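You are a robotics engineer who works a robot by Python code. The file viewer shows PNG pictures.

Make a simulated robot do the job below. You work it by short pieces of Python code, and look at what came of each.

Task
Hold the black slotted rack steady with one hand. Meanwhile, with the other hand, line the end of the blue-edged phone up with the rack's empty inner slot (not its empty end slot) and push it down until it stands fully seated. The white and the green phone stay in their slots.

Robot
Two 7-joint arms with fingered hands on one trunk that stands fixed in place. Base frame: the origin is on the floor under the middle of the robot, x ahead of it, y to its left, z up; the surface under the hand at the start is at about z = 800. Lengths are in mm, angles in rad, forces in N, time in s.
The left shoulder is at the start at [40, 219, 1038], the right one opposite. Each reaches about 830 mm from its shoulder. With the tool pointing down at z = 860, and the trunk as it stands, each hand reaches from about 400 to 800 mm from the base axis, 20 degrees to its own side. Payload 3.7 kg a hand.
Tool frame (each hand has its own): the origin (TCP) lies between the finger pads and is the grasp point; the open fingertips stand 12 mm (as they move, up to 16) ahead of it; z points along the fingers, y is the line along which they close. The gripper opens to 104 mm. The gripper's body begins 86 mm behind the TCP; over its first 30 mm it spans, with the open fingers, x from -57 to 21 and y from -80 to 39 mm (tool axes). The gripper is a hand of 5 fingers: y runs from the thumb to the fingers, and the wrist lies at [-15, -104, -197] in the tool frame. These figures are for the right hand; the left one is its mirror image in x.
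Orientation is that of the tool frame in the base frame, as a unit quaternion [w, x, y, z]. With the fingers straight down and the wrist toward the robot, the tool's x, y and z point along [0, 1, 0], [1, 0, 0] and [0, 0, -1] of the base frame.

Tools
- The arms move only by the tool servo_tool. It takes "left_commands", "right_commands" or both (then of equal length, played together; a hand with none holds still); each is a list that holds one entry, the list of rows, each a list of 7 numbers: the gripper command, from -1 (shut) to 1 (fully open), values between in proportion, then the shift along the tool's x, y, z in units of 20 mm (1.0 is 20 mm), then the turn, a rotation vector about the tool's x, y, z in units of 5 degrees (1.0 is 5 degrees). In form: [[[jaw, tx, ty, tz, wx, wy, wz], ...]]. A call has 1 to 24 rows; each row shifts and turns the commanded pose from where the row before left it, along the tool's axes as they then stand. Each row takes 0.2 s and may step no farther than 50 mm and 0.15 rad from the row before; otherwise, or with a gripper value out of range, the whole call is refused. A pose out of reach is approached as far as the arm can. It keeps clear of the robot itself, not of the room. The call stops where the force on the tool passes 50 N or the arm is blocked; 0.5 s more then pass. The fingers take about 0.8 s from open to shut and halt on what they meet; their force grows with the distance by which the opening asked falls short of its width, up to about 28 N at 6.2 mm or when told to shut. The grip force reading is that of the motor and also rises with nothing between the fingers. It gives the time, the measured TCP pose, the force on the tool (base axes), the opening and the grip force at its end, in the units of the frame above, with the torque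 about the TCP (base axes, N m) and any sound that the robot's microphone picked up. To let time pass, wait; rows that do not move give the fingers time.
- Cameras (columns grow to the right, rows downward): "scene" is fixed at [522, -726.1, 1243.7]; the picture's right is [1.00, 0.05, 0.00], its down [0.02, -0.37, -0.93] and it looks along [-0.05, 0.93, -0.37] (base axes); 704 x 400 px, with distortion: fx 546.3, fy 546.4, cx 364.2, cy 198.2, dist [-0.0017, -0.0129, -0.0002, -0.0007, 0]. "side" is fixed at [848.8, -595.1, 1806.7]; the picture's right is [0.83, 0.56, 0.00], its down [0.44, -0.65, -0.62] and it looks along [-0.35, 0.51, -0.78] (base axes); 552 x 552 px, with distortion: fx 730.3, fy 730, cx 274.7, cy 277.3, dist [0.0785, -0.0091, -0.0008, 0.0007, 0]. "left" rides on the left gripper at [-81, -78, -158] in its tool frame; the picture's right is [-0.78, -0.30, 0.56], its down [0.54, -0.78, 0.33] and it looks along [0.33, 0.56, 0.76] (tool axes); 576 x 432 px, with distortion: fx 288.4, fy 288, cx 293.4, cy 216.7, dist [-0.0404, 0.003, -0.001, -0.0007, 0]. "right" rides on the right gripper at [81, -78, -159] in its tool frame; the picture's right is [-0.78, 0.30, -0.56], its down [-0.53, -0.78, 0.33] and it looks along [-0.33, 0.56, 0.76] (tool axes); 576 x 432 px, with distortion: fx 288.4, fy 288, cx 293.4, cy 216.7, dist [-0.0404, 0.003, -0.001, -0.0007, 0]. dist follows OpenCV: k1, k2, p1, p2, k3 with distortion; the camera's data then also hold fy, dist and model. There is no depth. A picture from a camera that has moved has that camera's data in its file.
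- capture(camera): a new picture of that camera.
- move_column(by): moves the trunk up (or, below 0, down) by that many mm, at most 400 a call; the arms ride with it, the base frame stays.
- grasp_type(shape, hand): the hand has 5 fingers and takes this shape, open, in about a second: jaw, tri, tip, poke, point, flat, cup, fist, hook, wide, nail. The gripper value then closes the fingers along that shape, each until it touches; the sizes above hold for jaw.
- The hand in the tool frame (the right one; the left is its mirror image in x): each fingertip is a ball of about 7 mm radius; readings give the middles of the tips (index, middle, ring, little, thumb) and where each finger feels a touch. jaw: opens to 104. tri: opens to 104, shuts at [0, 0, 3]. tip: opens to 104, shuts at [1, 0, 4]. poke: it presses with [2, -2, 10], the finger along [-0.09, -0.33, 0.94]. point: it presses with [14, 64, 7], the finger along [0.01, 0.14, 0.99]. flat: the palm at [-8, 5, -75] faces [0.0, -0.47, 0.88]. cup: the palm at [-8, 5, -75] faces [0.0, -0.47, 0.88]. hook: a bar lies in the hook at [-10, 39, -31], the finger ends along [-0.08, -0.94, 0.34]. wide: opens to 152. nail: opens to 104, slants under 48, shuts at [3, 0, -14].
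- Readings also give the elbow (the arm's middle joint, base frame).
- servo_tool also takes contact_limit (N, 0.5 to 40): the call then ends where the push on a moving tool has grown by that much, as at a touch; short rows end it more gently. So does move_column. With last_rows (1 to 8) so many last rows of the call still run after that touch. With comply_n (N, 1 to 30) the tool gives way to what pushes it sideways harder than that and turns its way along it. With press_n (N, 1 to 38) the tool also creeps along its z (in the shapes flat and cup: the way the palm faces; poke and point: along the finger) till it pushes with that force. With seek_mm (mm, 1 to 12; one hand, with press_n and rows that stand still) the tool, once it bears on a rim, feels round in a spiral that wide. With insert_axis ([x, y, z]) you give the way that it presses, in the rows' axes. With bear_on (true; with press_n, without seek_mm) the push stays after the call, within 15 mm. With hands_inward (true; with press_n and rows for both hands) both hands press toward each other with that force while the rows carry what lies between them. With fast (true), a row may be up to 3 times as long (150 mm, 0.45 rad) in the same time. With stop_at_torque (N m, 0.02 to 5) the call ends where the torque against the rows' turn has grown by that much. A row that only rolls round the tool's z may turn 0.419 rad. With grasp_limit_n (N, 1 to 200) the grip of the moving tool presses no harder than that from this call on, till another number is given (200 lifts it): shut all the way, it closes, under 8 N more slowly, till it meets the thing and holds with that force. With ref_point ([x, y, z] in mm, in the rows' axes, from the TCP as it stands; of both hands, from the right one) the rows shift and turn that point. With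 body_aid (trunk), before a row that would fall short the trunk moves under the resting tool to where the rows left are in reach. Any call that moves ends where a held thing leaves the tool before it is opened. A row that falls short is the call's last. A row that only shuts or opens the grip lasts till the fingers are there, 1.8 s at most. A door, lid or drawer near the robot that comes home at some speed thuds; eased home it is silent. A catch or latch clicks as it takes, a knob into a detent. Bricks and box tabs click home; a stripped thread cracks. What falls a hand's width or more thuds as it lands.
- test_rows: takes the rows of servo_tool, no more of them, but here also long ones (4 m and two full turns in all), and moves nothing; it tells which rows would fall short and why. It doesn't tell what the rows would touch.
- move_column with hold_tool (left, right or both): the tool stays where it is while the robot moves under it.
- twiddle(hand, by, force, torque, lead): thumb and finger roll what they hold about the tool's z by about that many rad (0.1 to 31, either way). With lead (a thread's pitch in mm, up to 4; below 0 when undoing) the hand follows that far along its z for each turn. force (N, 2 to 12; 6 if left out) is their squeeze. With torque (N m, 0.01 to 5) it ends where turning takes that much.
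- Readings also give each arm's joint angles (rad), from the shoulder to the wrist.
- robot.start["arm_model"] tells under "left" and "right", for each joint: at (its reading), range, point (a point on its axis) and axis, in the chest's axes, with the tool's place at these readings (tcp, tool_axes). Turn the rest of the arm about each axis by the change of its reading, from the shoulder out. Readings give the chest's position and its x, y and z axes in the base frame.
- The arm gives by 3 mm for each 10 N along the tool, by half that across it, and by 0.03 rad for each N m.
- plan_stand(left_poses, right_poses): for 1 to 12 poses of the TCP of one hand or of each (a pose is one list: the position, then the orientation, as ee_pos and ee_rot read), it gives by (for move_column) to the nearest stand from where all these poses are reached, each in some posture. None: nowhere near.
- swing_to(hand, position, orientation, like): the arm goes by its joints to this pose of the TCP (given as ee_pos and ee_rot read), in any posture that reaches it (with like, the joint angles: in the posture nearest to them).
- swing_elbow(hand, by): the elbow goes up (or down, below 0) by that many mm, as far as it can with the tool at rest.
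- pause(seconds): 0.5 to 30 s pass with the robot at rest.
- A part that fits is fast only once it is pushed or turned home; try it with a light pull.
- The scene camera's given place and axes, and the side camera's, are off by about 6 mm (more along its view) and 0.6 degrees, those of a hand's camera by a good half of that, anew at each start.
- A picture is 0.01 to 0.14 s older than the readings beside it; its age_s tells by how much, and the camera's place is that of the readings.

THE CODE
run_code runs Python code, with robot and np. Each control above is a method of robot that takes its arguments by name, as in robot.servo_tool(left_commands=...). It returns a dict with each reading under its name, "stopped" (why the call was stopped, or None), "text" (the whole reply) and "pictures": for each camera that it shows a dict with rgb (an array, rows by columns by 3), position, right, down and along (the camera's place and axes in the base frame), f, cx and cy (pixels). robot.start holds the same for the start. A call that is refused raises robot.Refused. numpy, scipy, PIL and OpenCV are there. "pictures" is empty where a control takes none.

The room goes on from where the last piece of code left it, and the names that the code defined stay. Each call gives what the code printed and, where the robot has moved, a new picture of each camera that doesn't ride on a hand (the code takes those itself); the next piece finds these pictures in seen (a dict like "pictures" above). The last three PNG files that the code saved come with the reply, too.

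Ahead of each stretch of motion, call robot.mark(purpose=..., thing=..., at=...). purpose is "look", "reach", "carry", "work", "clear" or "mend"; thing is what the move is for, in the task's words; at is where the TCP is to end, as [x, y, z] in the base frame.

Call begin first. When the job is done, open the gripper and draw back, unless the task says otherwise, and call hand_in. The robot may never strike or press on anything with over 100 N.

Request:
begin()

```text
The code runs in /workdir/runs/start0.
time_s: 0.0
left_ee_pos: [349.5, 86.6, 1044.8]
left_ee_rot: [-0.001, 0.707, 0.708, 0.0]
left_ft_force: [-0.1, -0.2, -1.0]
left_ft_torque: [-0.01, 0.0, 0.05]
left_grip_width: 103.5
left_finger_force: 0.1
left_shape: jaw
left_fingertips: [[-5.4, 57.6, 2.9], [11.3, 59.7, 4.5], [27.8, 60.1, 0.0], [42.7, 57.2, -17.8], [0.0, -58.9, 1.2]]
left_joint angles: [1.88, 0.543, -1.051, 2.204, 1.529, -2.011, 1.578]
left_elbow: [303.7, 368.0, 1134.2]
right_ee_pos: [486.5, -274.9, 1043.6]
right_ee_rot: [0.0, 0.707, 0.707, -0.001]
right_ft_force: [-0.1, -0.2, -0.2]
right_ft_torque: [0.02, -0.02, 0.0]
right_grip_width: 103.8
right_finger_force: 0.0
right_shape: jaw
right_fingertips: [[6.0, 58.6, 2.7], [-10.6, 58.8, 4.0], [-28.1, 59.6, 0.6], [-42.9, 56.9, -19.4], [0.3, -59.4, 1.9]]
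right_joint angles: [1.41, 0.801, -0.583, 1.829, 1.103, -1.993, 0.653]
right_elbow: [266.1, -439.5, 1019.3]
trunk travel left (down, up): [-275.0, 196.0]
chest position: [1.3, -0.8, 1037.4]
chest axes: [[1.0, -0.0002, -0.0015], [0.0002, 1.0, 0.0007], [0.0015, -0.0007, 1.0]]
at 0 s; pictures: scene, side
```

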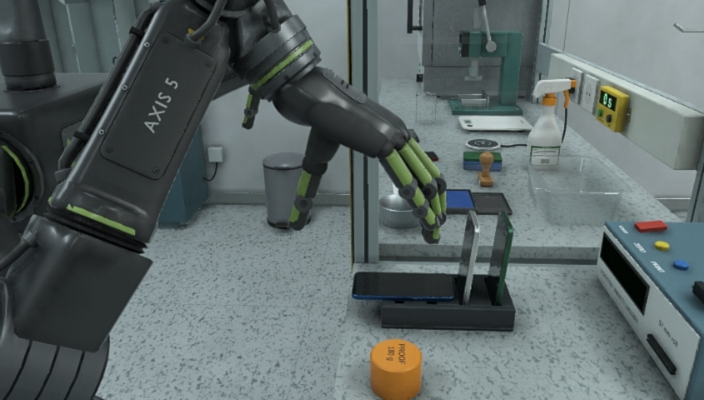

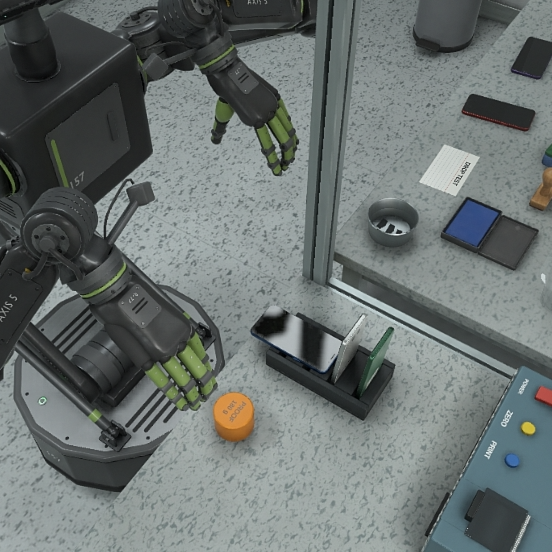

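```python
import numpy as np, cv2, json
from PIL import Image
print(robot.start.keys())
print(robot.start['text'])
print(robot.start['arm_model'])
P={}
for c in ['scene','side','left','right']:
    r=robot.capture(camera=c)
    p=r['pictures'][c]
    P[c]=p
    print(c,{k:(v if k!='rgb' else v.shape) for k,v in p.items()})
    Image.fromarray(p['rgb']).save(f'{c}0.png')
def crop(p,box,s,name):
    im=Image.fromarray(p['rgb']).crop(box)
    im=im.resize((im.width*s,im.height*s),Image.BICUBIC); im.save(name)
crop(P['scene'],(330,190,550,400),5,'c1.png')
crop(P['side'],(200,260,420,460),5,'c2.png')
im=Image.new('RGB',(1152,432)); im.paste(Image.fromarray(P['left']['rgb']),(0,0)); im.paste(Image.fromarray(P['right']['rgb']),(576,0)); im.save('h.png')
```

```text
dict_keys(['stopped', 'text', 'time_s', 'left_ee_pos', 'left_ee_rot', 'left_ft_force', 'left_ft_torque', 'left_grip_width', 'left_finger_force', 'left_shape', 'left_fingertips', 'left_joint angles', 'left_elbow', 'right_ee_pos', 'right_ee_rot', 'right_ft_force', 'right_ft_torque', 'right_grip_width', 'right_finger_force', 'right_shape', 'right_fingertips', 'right_joint angles', 'right_elbow', 'trunk travel left (down, up)', 'chest position', 'chest axes', 'pictures', 'arm_model'])
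time_s: 0.0
left_ee_pos: [349.5, 86.6, 1044.8]
left_ee_rot: [-0.001, 0.707, 0.708, 0.0]
left_ft_force: [-0.1, -0.2, -1.0]
left_ft_torque: [-0.01, 0.0, 0.05]
left_grip_width: 103.5
left_finger_force: 0.1
left_shape: jaw
left_fingertips: [[-5.4, 57.6, 2.9], [11.3, 59.7, 4.5], [27.8, 60.1, 0.0], [42.7, 57.2, -17.8], [0.0, -58.9, 1.2]]
left_joint angles: [1.88, 0.543, -1.051, 2.204, 1.529, -2.011, 1.578]
left_elbow: [303.7, 368.0, 1134.2]
right_ee_pos: [486.5, -274.9, 1043.6]
right_ee_rot: [0.0, 0.707, 0.707, -0.001]
right_ft_force: [-0.1, -0.2, -0.2]
right_ft_torque: [0.02, -0.02, 0.0]
right_grip_width: 103.8
right_finger_force: 0.0
right_shape: jaw
right_fingertips: [[6.0, 58.6, 2.7], [-10.6, 58.8, 4.0], [-28.1, 59.6, 0.6], [-42.9, 56.9, -19.4], [0.3, -59.4, 1.9]]
right_joint angles: [1.41, 0.801, -0.583, 1.829, 1.103, -1.993, 0.653]
right_elbow: [266.1, -439.5, 1019.3]
trunk travel left (down, up): [-275.0, 196.0]
chest position: [1.3, -0.8, 1037.4]
chest axes: [[1.0, -0.0002, -0.0015], [0.0002, 1.0, 0.0007], [0.0015, -0.0007, 1.0]]
{'left': {'at': [1.88024, 0.5428, -1.05121, 2.20505, 1.52908, -2.01062, 1.5776], 'range': [[-1.15192, 2.96706], [-0.40143, 2.56563], [-2.56563, 2.56563], [0.03491, 2.51327], [-2.86234, 2.86234], [-2.00713, 2.00713], [-3.00197, 3.00197]], 'point': [[38.5, 151.4, 0.5], [38.5, 219.9, 0.5], [116.0, 269.1, 25.4], [302.6, 368.9, 95.7], [294.4, 283.7, 138.7], [242.3, 103.6, 205.7], [275.5, 103.6, 161.8]], 'axis': [[0.0, -1.0, 0.0007], [-0.3059, 0.0007, 0.952], [-0.8152, -0.5167, -0.2616], [0.5097, -0.4257, -0.7476], [0.2616, 0.9045, -0.3367], [-0.7976, 0.0062, -0.6031], [-0.6031, 0.0006, 0.7976]], 'slides': [False, False, False, False, False, False, False], 'tcp': [347.1, 88.5, 8.7], 'tool_axes': [[-0.0001, 1.0, -0.0008], [1.0, 0.0001, 0.0017], [0.0017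, -0.0008, -1.0]]}, 'right': {'at': [1.40953, 0.80146, -0.58329, 1.82963, 1.10322, -1.99334, 0.65293], 'range': [[-1.15192, 2.96706], [-0.40143, 2.56563], [-2.56563, 2.56563], [0.03491, 2.51327], [-2.86234, 2.86234], [-2.00713, 2.00713], [-3.00197, 3.00197]], 'point': [[38.5, -149.9, 0.8], [38.5, -218.4, 0.8], [103.8, -286.7, -9.7], [266.8, -438.6, -18.9], [313.7, -398.5, 54.4], [379.4, -288.1, 206.5], [412.6, -288.1, 162.6]], 'axis': [[0.0, -1.0, 0.0007], [-0.1591, -0.0007, -0.9873], [0.6869, -0.7184, -0.1101], [-0.5043, -0.5802, 0.6395], [0.3301, 0.5548, 0.7637], [0.485, -0.7938, 0.367], [0.6032, -0.0002, -0.7976]], 'slides': [False, False, False, False, False, False, False], 'tcp': [484.2, -273.1, 9.4], 'tool_axes': [[-0.0005, 1.0, -0.0007], [1.0, 0.0005, 0.0018], [0.0018, -0.0007, -1.0]]}}
scene {'position': array([ 522. , -726.1, 1243.7]), 'right': array([0.9986, 0.0525, 0.    ]), 'down': array([ 0.0193, -0.3673, -0.9299]), 'along': array([-0.0488,  0.9286, -0.3678]), 'f': 546.3, 'cx': 364.2, 'cy': 198.2, 'fy': 546.4, 'dist': array([-0.0017, -0.0129, -0.0002, -0.0007,  0.    ]), 'model': 'radial', 'age_s': 0.084, 'rgb': (400, 704, 3)}
side {'position': array([ 848.8, -595.1, 1806.7]), 'right': array([0.8302, 0.5575, 0.    ]), 'down': array([ 0.4376, -0.6516, -0.6196]), 'along': array([-0.3454,  0.5144, -0.7849]), 'f': 730.3, 'cx': 274.7, 'cy': 277.3, 'fy': 730.0, 'dist': array([ 0.0785, -0.0091, -0.0008,  0.0007,  0.    ]), 'model': 'radial', 'age_s': 0.076, 'rgb': (552, 552, 3)}
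left {'position': array([ 272.3,    5.5, 1203.1]), 'right': array([-0.2968, -0.7763, -0.5561]), 'down': array([-0.7771,  0.5348, -0.3318]), 'along': array([ 0.5549,  0.3336, -0.7621]), 'f': 288.4, 'cx': 293.4, 'cy': 216.7, 'fy': 288.0, 'dist': array([-0.0404,  0.003 , -0.001 , -0.0007,  0.    ]), 'model': 'radial', 'age_s': 0.031, 'rgb': (432, 576, 3)}
right {'position': array([ 410.2, -193. , 1202.3]), 'right': array([ 0.2957, -0.7765,  0.5566]), 'down': array([-0.7774, -0.5342, -0.3322]), 'along': array([ 0.5553, -0.3345, -0.7615]), 'f': 288.4, 'cx': 293.4, 'cy': 216.7, 'fy': 288.0, 'dist': array([-0.0404,  0.003 , -0.001 , -0.0007,  0.    ]), 'model': 'radial', 'age_s': 0.018, 'rgb': (432, 576, 3)}
at 0 s; pictures: c1.png, c2.png, h.png
```

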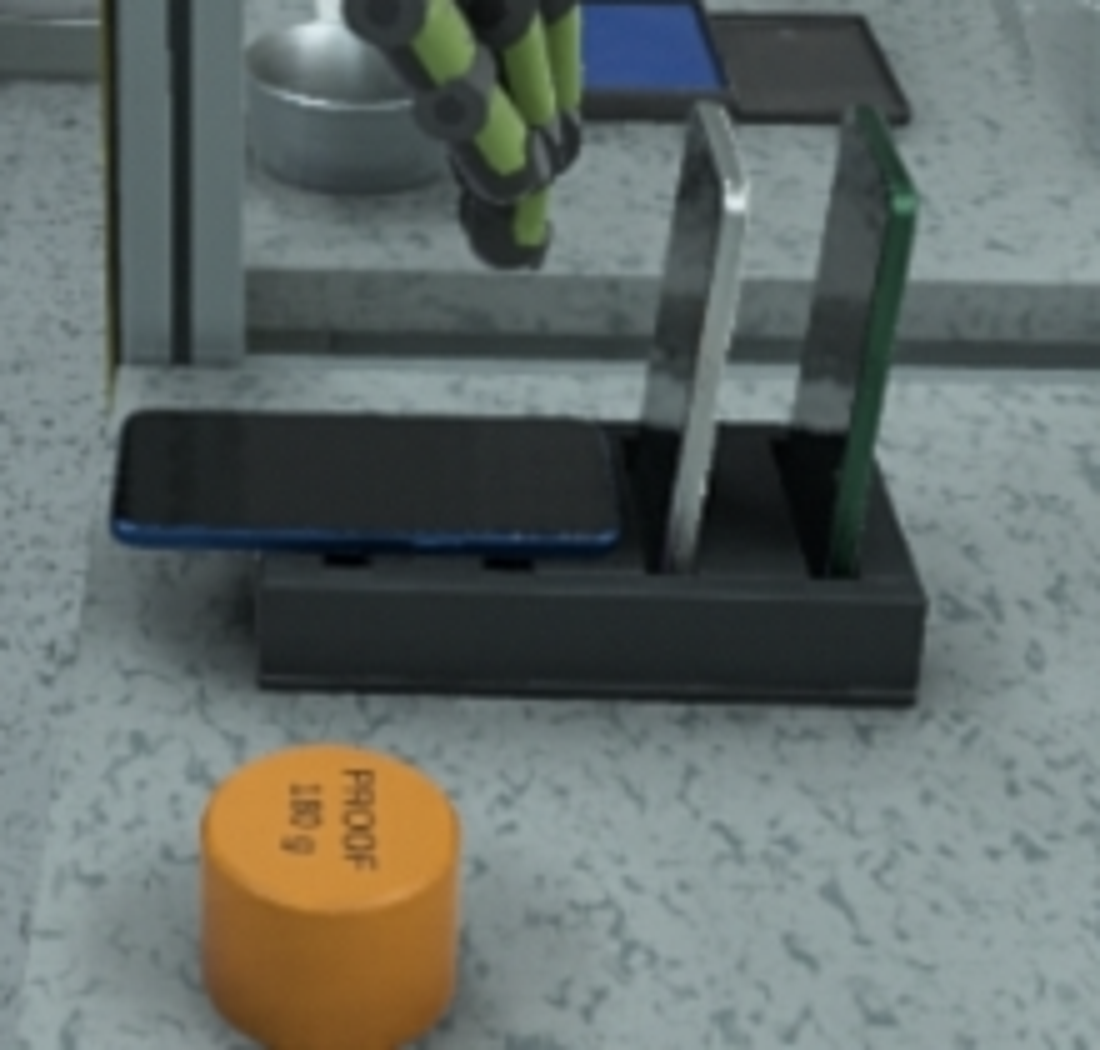

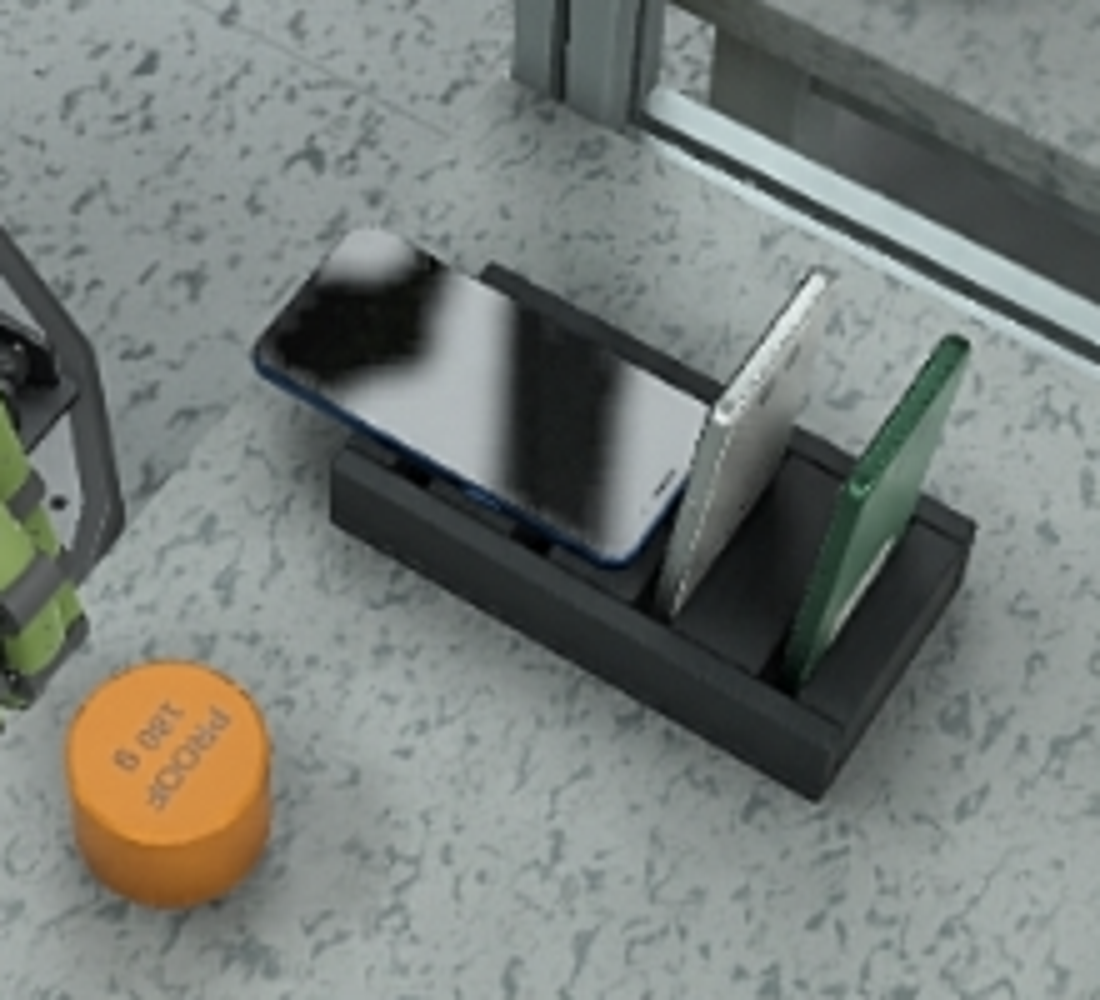

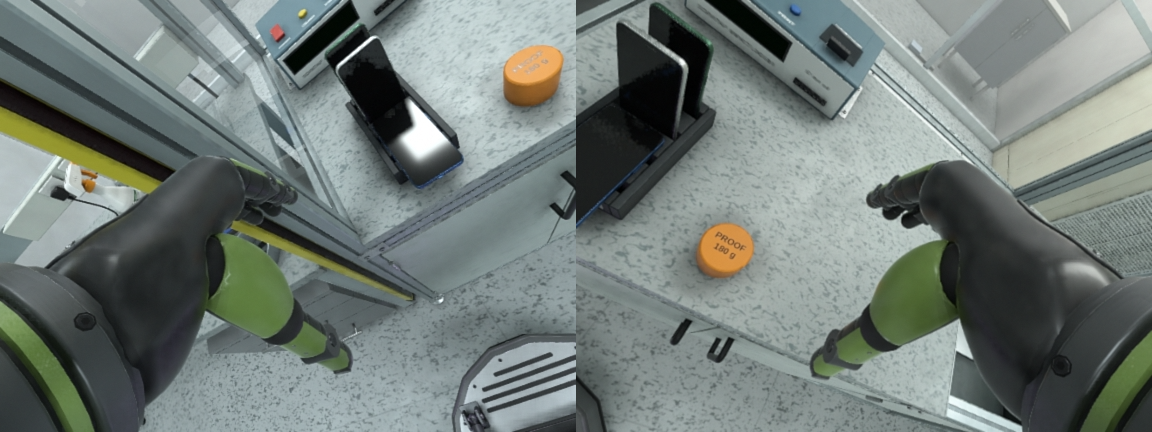

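```python
def cropg(p,box,s,name,grid=10,gamma=1.0):
    rgb=p['rgb'] if isinstance(p,dict) else p
    a=(255*(rgb/255.)**gamma).astype(np.uint8)
    im=Image.fromarray(a).crop(box)
    im=im.resize((im.width*s,im.height*s),Image.BICUBIC)
    a=np.array(im).copy()
    if grid:
        for x in range((box[0]//grid+1)*grid,box[2],grid):
            X=int((x-box[0]+0.5)*s); cv2.line(a,(X,0),(X,8),(255,255,0),1)
            if x%(2*grid)==0: cv2.putText(a,str(x),(X-12,20),cv2.FONT_HERSHEY_SIMPLEX,0.4,(255,255,0),1)
            for y in range((box[1]//grid+1)*grid,box[3],grid):
                Y=int((y-box[1]+0.5)*s); cv2.circle(a,(X,Y),1,(255,0,0),-1)
        for y in range((box[1]//grid+1)*grid,box[3],grid):
            Y=int((y-box[1]+0.5)*s); cv2.line(a,(0,Y),(8,Y),(255,255,0),1)
            if y%(2*grid)==0: cv2.putText(a,str(y),(10,Y+4),cv2.FONT_HERSHEY_SIMPLEX,0.4,(255,255,0),1)
    Image.fromarray(a).save(name)
cropg(P['left'],(300,0,500,210),5,'c1.png',gamma=0.6)
cropg(P['right'],(0,0,200,240),5,'c2.png',gamma=0.6)
cropg(P['side'],(0,0,552,552),2,'c3.png',grid=0)
```

```text
at 0 s; pictures: c1.png, c2.png, c3.png
```

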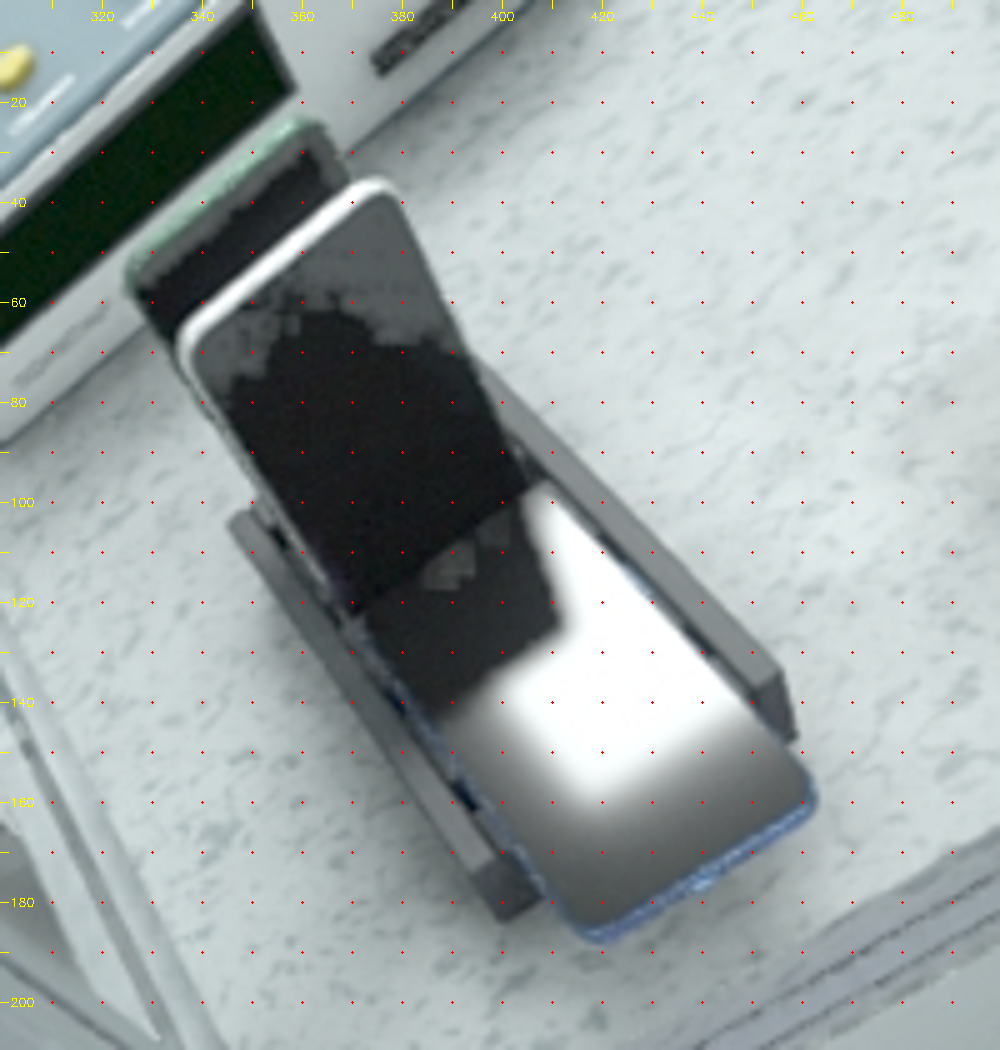

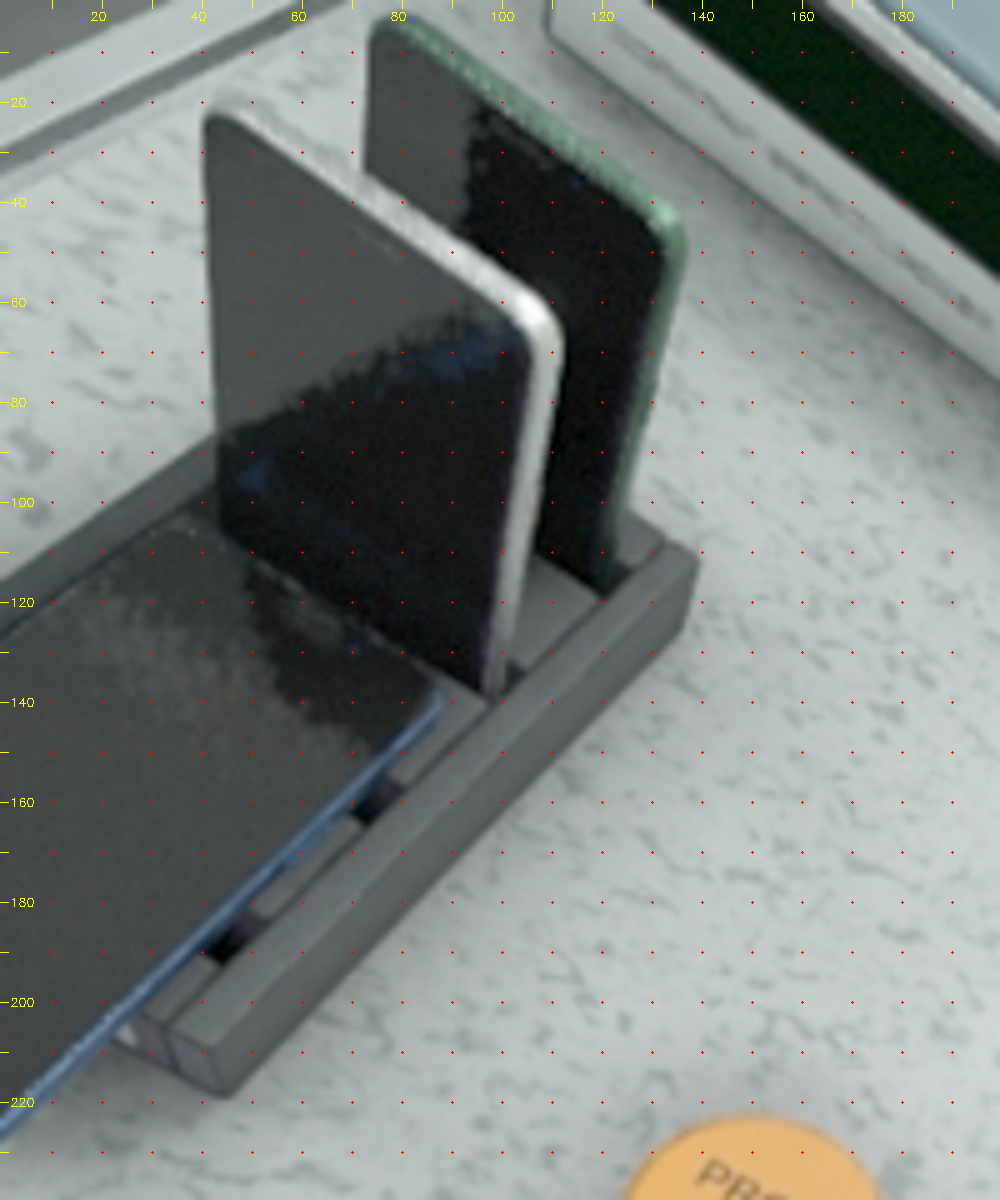

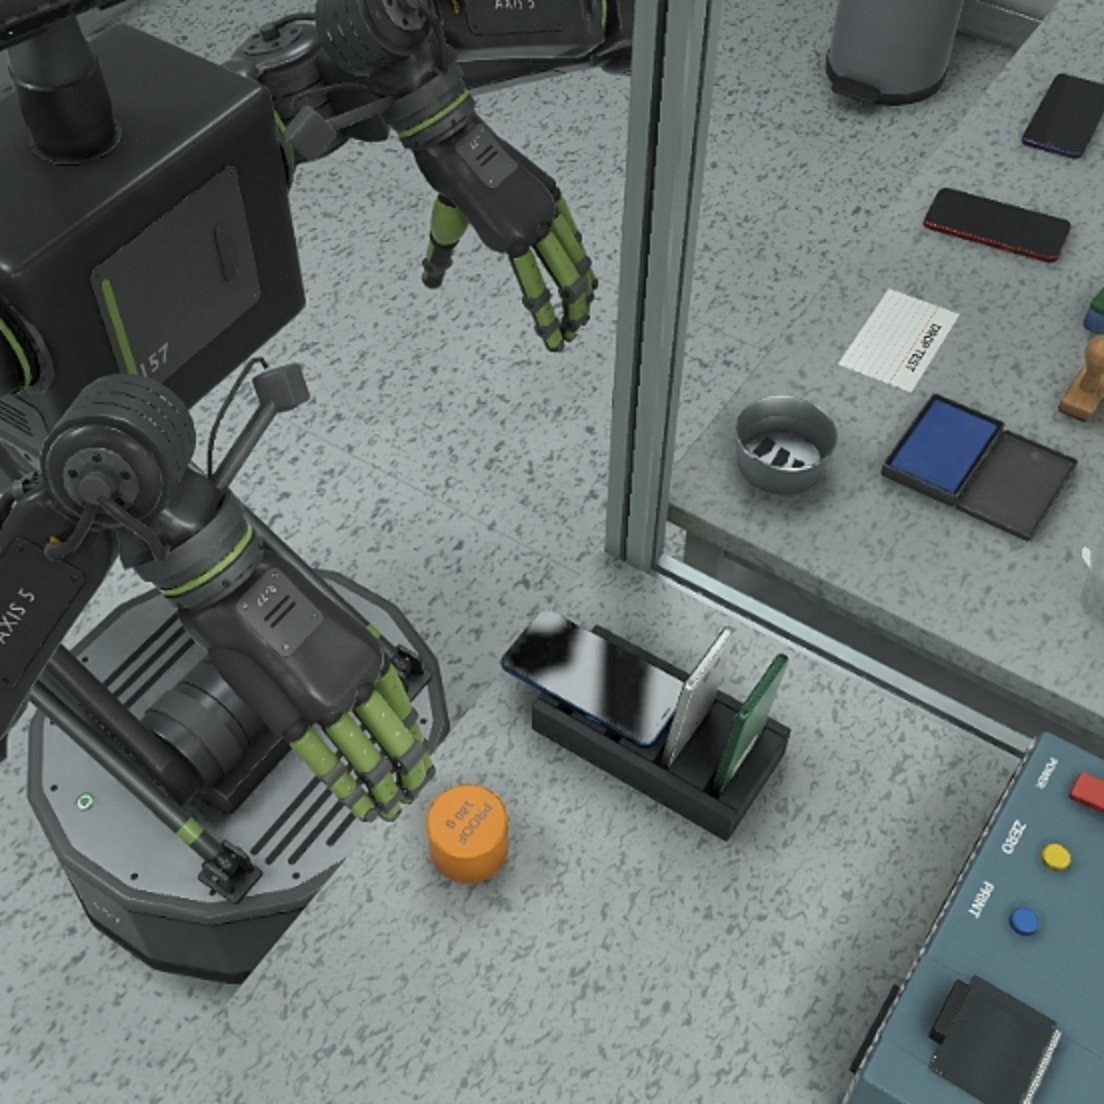

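```python
from scipy.optimize import least_squares
from scipy.spatial.transform import Rotation as Rot
def KD(p): return np.array([[p['f'],0,p['cx']],[0,p['fy'],p['cy']],[0,0,1.]]),np.array(p['dist'],float)
def RM(p):
    R=np.array([p['right'],p['down'],p['along']],float); u,s,v=np.linalg.svd(R); return u@v
def proj(p,X):
    X=np.atleast_2d(np.array(X,float)); c=(X-p['position'])@RM(p).T
    K,D=KD(p); return cv2.projectPoints(c.reshape(-1,1,3),np.zeros(3),np.zeros(3),K,D)[0].reshape(-1,2)
def ray(p,uv):
    K,D=KD(p); n=cv2.undistortPoints(np.array(uv,float).reshape(1,1,2),K,D).ravel()
    d=RM(p).T@np.array([n[0],n[1],1]); return d/np.linalg.norm(d)
def onz(p,uv,z):
    d=ray(p,uv); return p['position']+d*(z-p['position'][2])/d[2]
def tri(obs,PP=None):
    PP=PP or P
    A=np.zeros((3,3));b=np.zeros(3)
    for c,uv in obs.items():
        d=ray(PP[c],uv);M=np.eye(3)-np.outer(d,d);A+=M;b+=M@PP[c]['position']
    X=np.linalg.solve(A,b)
    return X.round(1),{c:(proj(PP[c],X)[0]-uv).round(1).tolist() for c,uv in obs.items()}
np.set_printoptions(suppress=True,precision=3)
F={'NRb':dict(scene=(381.5,327.1),side=(265.9,363.5),left=(458.5,147),right=(45,219)),
'NRt':dict(scene=(381.1,306.7),side=(265.9,352.9),left=(455.5,134),right=(41.5,210.5)),
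'FRb':dict(scene=(512.7,330.5),side=(363.1,419.5),right=(136.5,124.5)),
'FRt':dict(scene=(514.5,309.5),side=(366.5,409.5),right=(139,112)),
'NLt':dict(side=(297.9,311.9),left=(393,173.5)),
'FLt':dict(side=(394.5,364.5),left=(345,104)),
'whiteTR':dict(scene=(476.8,228.5),side=(344,342),left=(375.5,36.5),right=(108,62)),
'whiteTL':dict(scene=(471,211),side=(363,314.5),left=(336.5,66.5),right=(43,22)),
'greenTR':dict(scene=(510.8,229),side=(371,357),left=(361,24),right=(134,42)),
'orangeTop':dict(scene=(395.5,355),side=(233.5,409.5),left=(535,61),right=(150,240)),
'blueNR':dict(scene=(352.5,294.5),side=(251,331),left=(462,160)),
'blueNL':dict(scene=(355,273),side=(273,305),left=(418,187)),
'blueFR':dict(scene=(453,297),side=(323,372),right=(87,140)),
}
for k,o in F.items(): print(k,*tri(o))
for uv in [(303,275),(326,286),(313,281),(333,278),(519,376)]: print(uv,onz(P['side'],uv,800))
for uv in [(353,263),(378,263),(596,265)]: print(uv,onz(P['scene'],uv,800))
```

```text
NRb [501.8 -90.4 804.9] {'scene': [-7.8, -2.5], 'side': [4.6, 1.5], 'left': [-3.0, 0.3], 'right': [7.5, 2.8]}
NRt [501.4 -90.7 837.3] {'scene': [-7.5, -2.2], 'side': [4.2, 1.2], 'left': [-2.7, 0.6], 'right': [8.2, 1.9]}
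FRb [680.  -87.9 803.1] {'scene': [-8.8, -1.9], 'side': [6.1, 1.8], 'right': [4.7, 1.7]}
FRt [680.2 -86.5 834. ] {'scene': [-8.4, -0.8], 'side': [5.4, 1.4], 'right': [4.7, 0.7]}
NLt [496.8  -2.  844.7] {'side': [0.6, -0.3], 'left': [0.8, 0.0]}
FLt [671.6  -2.4 841.8] {'side': [-0.3, 0.2], 'left': [-0.3, 0.0]}
whiteTR [622.6 -74.3 948.3] {'scene': [-8.9, -1.6], 'side': [4.2, 2.3], 'left': [-4.2, 0.1], 'right': [8.3, 5.4]}
whiteTL [621.1 -16.6 948.5] {'scene': [-9.2, -1.5], 'side': [4.7, 1.2], 'left': [-1.7, 1.4], 'right': [13.0, 3.5]}
greenTR [665.7 -73.9 947.7] {'scene': [-9.5, -1.1], 'side': [4.6, 2.1], 'left': [-4.1, -0.0], 'right': [8.2, 5.6]}
orangeTop [ 521.5 -202.4  847.4] {'scene': [-8.0, -4.6], 'side': [5.0, 1.6], 'left': [-9.0, 3.2], 'right': [9.2, 7.6]}
blueNR [462.3 -76.9 844.6] {'scene': [-6.8, -0.8], 'side': [3.5, 2.8], 'left': [-1.4, -2.2]}
blueNL [462.5 -16.4 844.9] {'scene': [-5.8, -1.1], 'side': [2.9, 3.0], 'left': [-1.6, -1.7]}
blueFR [597.2 -72.2 843. ] {'scene': [-9.2, -1.4], 'side': [6.0, 1.5], 'right': [6.4, 0.8]}
(303, 275) [444.263  96.702 800.   ]
(326, 286) [490.596  98.367 800.   ]
(313, 281) [465.983  95.136 800.   ]
(333, 278) [491.539 120.342 800.   ]
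(519, 376) [834.952 114.409 800.   ]
(353, 263) [459.834  94.283 800.   ]
(378, 263) [502.249  96.498 800.   ]
(596, 265) [870.218 108.384 800.   ]
at 0 s; pictures: none, as the robot has not moved
```

```python
def Rq(q): return Rot.from_quat([q[1],q[2],q[3],q[0]]).as_matrix()
def qR(R):
    q=Rot.from_matrix(R).as_quat(); return [float(q[3]),float(q[0]),float(q[1]),float(q[2])]
S=robot.start
def tips(r,h): return np.array(r[h+'_ee_pos'])+np.array(r[h+'_fingertips'])@Rq(r[h+'_ee_rot']).T
def overlay(p,box,s,name,pts=(),lines=(),gamma=0.7,grid=10,circ=()):
    cropg(p,box,s,name,grid=grid,gamma=gamma)
    a=np.array(Image.open(name)).copy()
    f=lambda uv:(int(round((uv[0]-box[0]+0.5)*s)),int(round((uv[1]-box[1]+0.5)*s)))
    for X in pts:
        cv2.drawMarker(a,f(proj(p,X)[0]),(0,255,255),cv2.MARKER_CROSS,10,1)
    for X,rad in circ:
        d=np.linalg.norm(np.array(X)-p['position']); cv2.circle(a,f(proj(p,X)[0]),int(rad/d*p['f']*s),(0,255,255),1)
    for L in lines:
        L=np.array(L,float)
        Q=np.concatenate([np.linspace(L[i],L[i+1],6) for i in range(len(L)-1)])
        U=proj(p,Q)
        for i in range(len(U)-1): cv2.line(a,f(U[i]),f(U[i+1]),(255,0,255),1,cv2.LINE_AA)
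    Image.fromarray(a).save(name); return a
TL,TR=tips(S,'left'),tips(S,'right')
ci=[(X,7) for X in list(TL)+list(TR)]
a=overlay(P['scene'],(270,150,470,260),6,'c1.png',circ=ci,pts=list(TL)+list(TR))
a=overlay(P['side'],(200,100,320,190),6,'t.png',circ=ci,pts=list(TL)+list(TR))
b=overlay(P['side'],(130,340,250,430),6,'t.png',circ=ci,pts=list(TL)+list(TR))
Image.fromarray(np.hstack([a,b])).save('c2.png')
a=overlay(P['left'],(230,160,380,390),4,'t.png',circ=ci[:5],pts=list(TL))
b=overlay(P['right'],(210,160,360,390),4,'t.png',circ=ci[5:],pts=list(TR))
Image.fromarray(np.hstack([a,b])).save('c3.png')
for c in P: print(c,proj(P[c],TL).round(1).tolist(),proj(P[c],TR).round(1).tolist())
```

```text
scene [[316.5, 125.1], [319.3, 123.5], [320.8, 118.1], [319.9, 104.9], [241.5, 122.1]] [[415.8, 221.4], [416.6, 230.4], [418.5, 235.4], [416.8, 220.9], [286.2, 220.2]]
side [[281.6, 170.9], [288.8, 165.8], [295.0, 157.5], [299.0, 142.3], [221.2, 139.0]] [[215.9, 385.3], [207.6, 396.2], [198.9, 406.2], [187.6, 406.2], [136.9, 342.0]]
left [[281.5, 202.9], [266.1, 213.1], [247.3, 221.8], [218.7, 227.6], [329.8, 363.6]] [[601.5, -207.7], [625.5, -226.8], [654.5, -259.9], [709.0, -350.9], [863.3, -259.1]]
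right [[-121853.2, -36337.4], [-286491.5, -91054.4], [-2927213.6, -997150.5], [9811373800.0, 3662889678.6], [38454.5, 602.6]] [[304.9, 202.9], [319.9, 214.8], [338.9, 224.1], [369.5, 228.8], [255.7, 366.6]]
at 0 s; pictures: c2.png, t.png, c3.png
```

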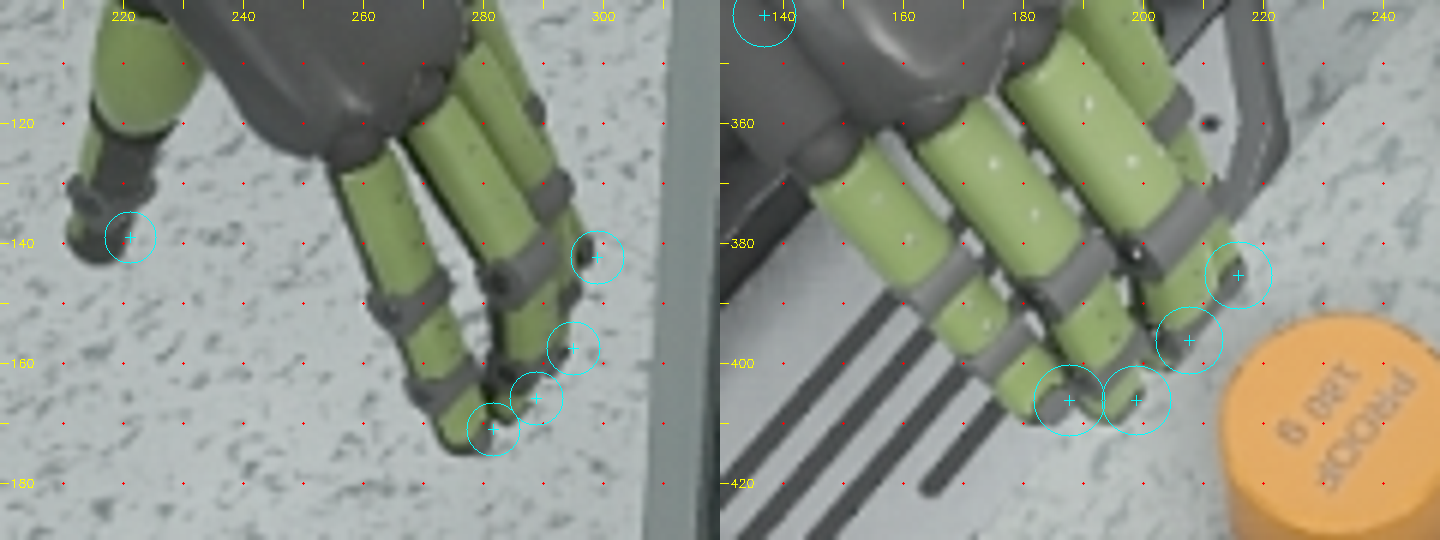

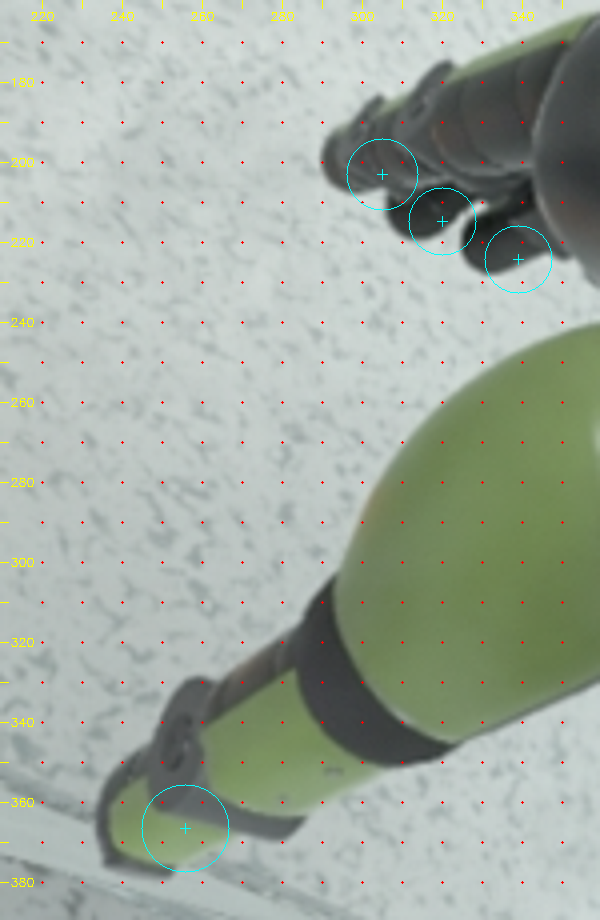

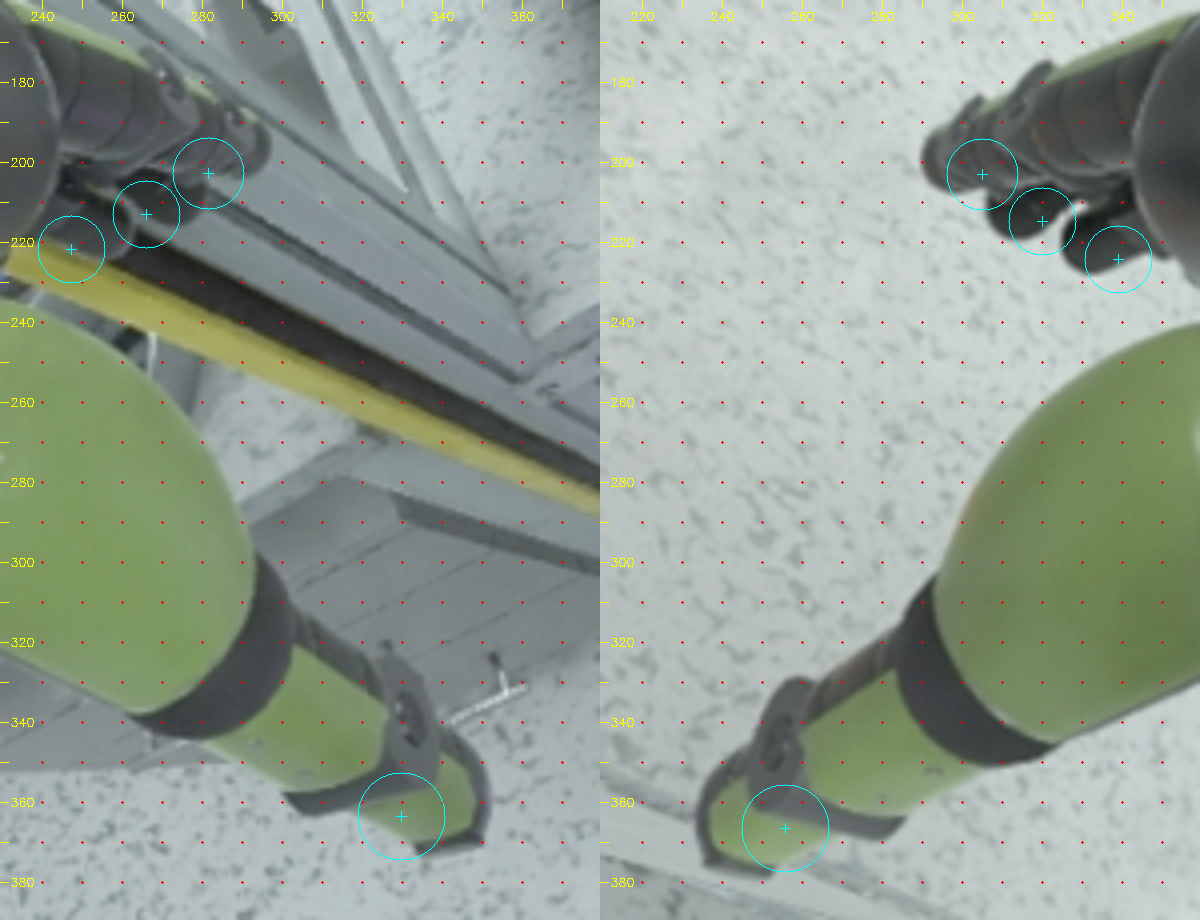

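```python
a=overlay(P['scene'],(270,150,470,260),7,'c1.png',circ=ci,pts=list(TL)+list(TR))
cropg(P['scene'],(340,200,530,340),7,'c2.png',gamma=0.55)
cropg(P['side'],(240,295,410,425),8,'c3.png',gamma=0.55)
```

```text
at 0 s; pictures: c1.png, c2.png, c3.png
```

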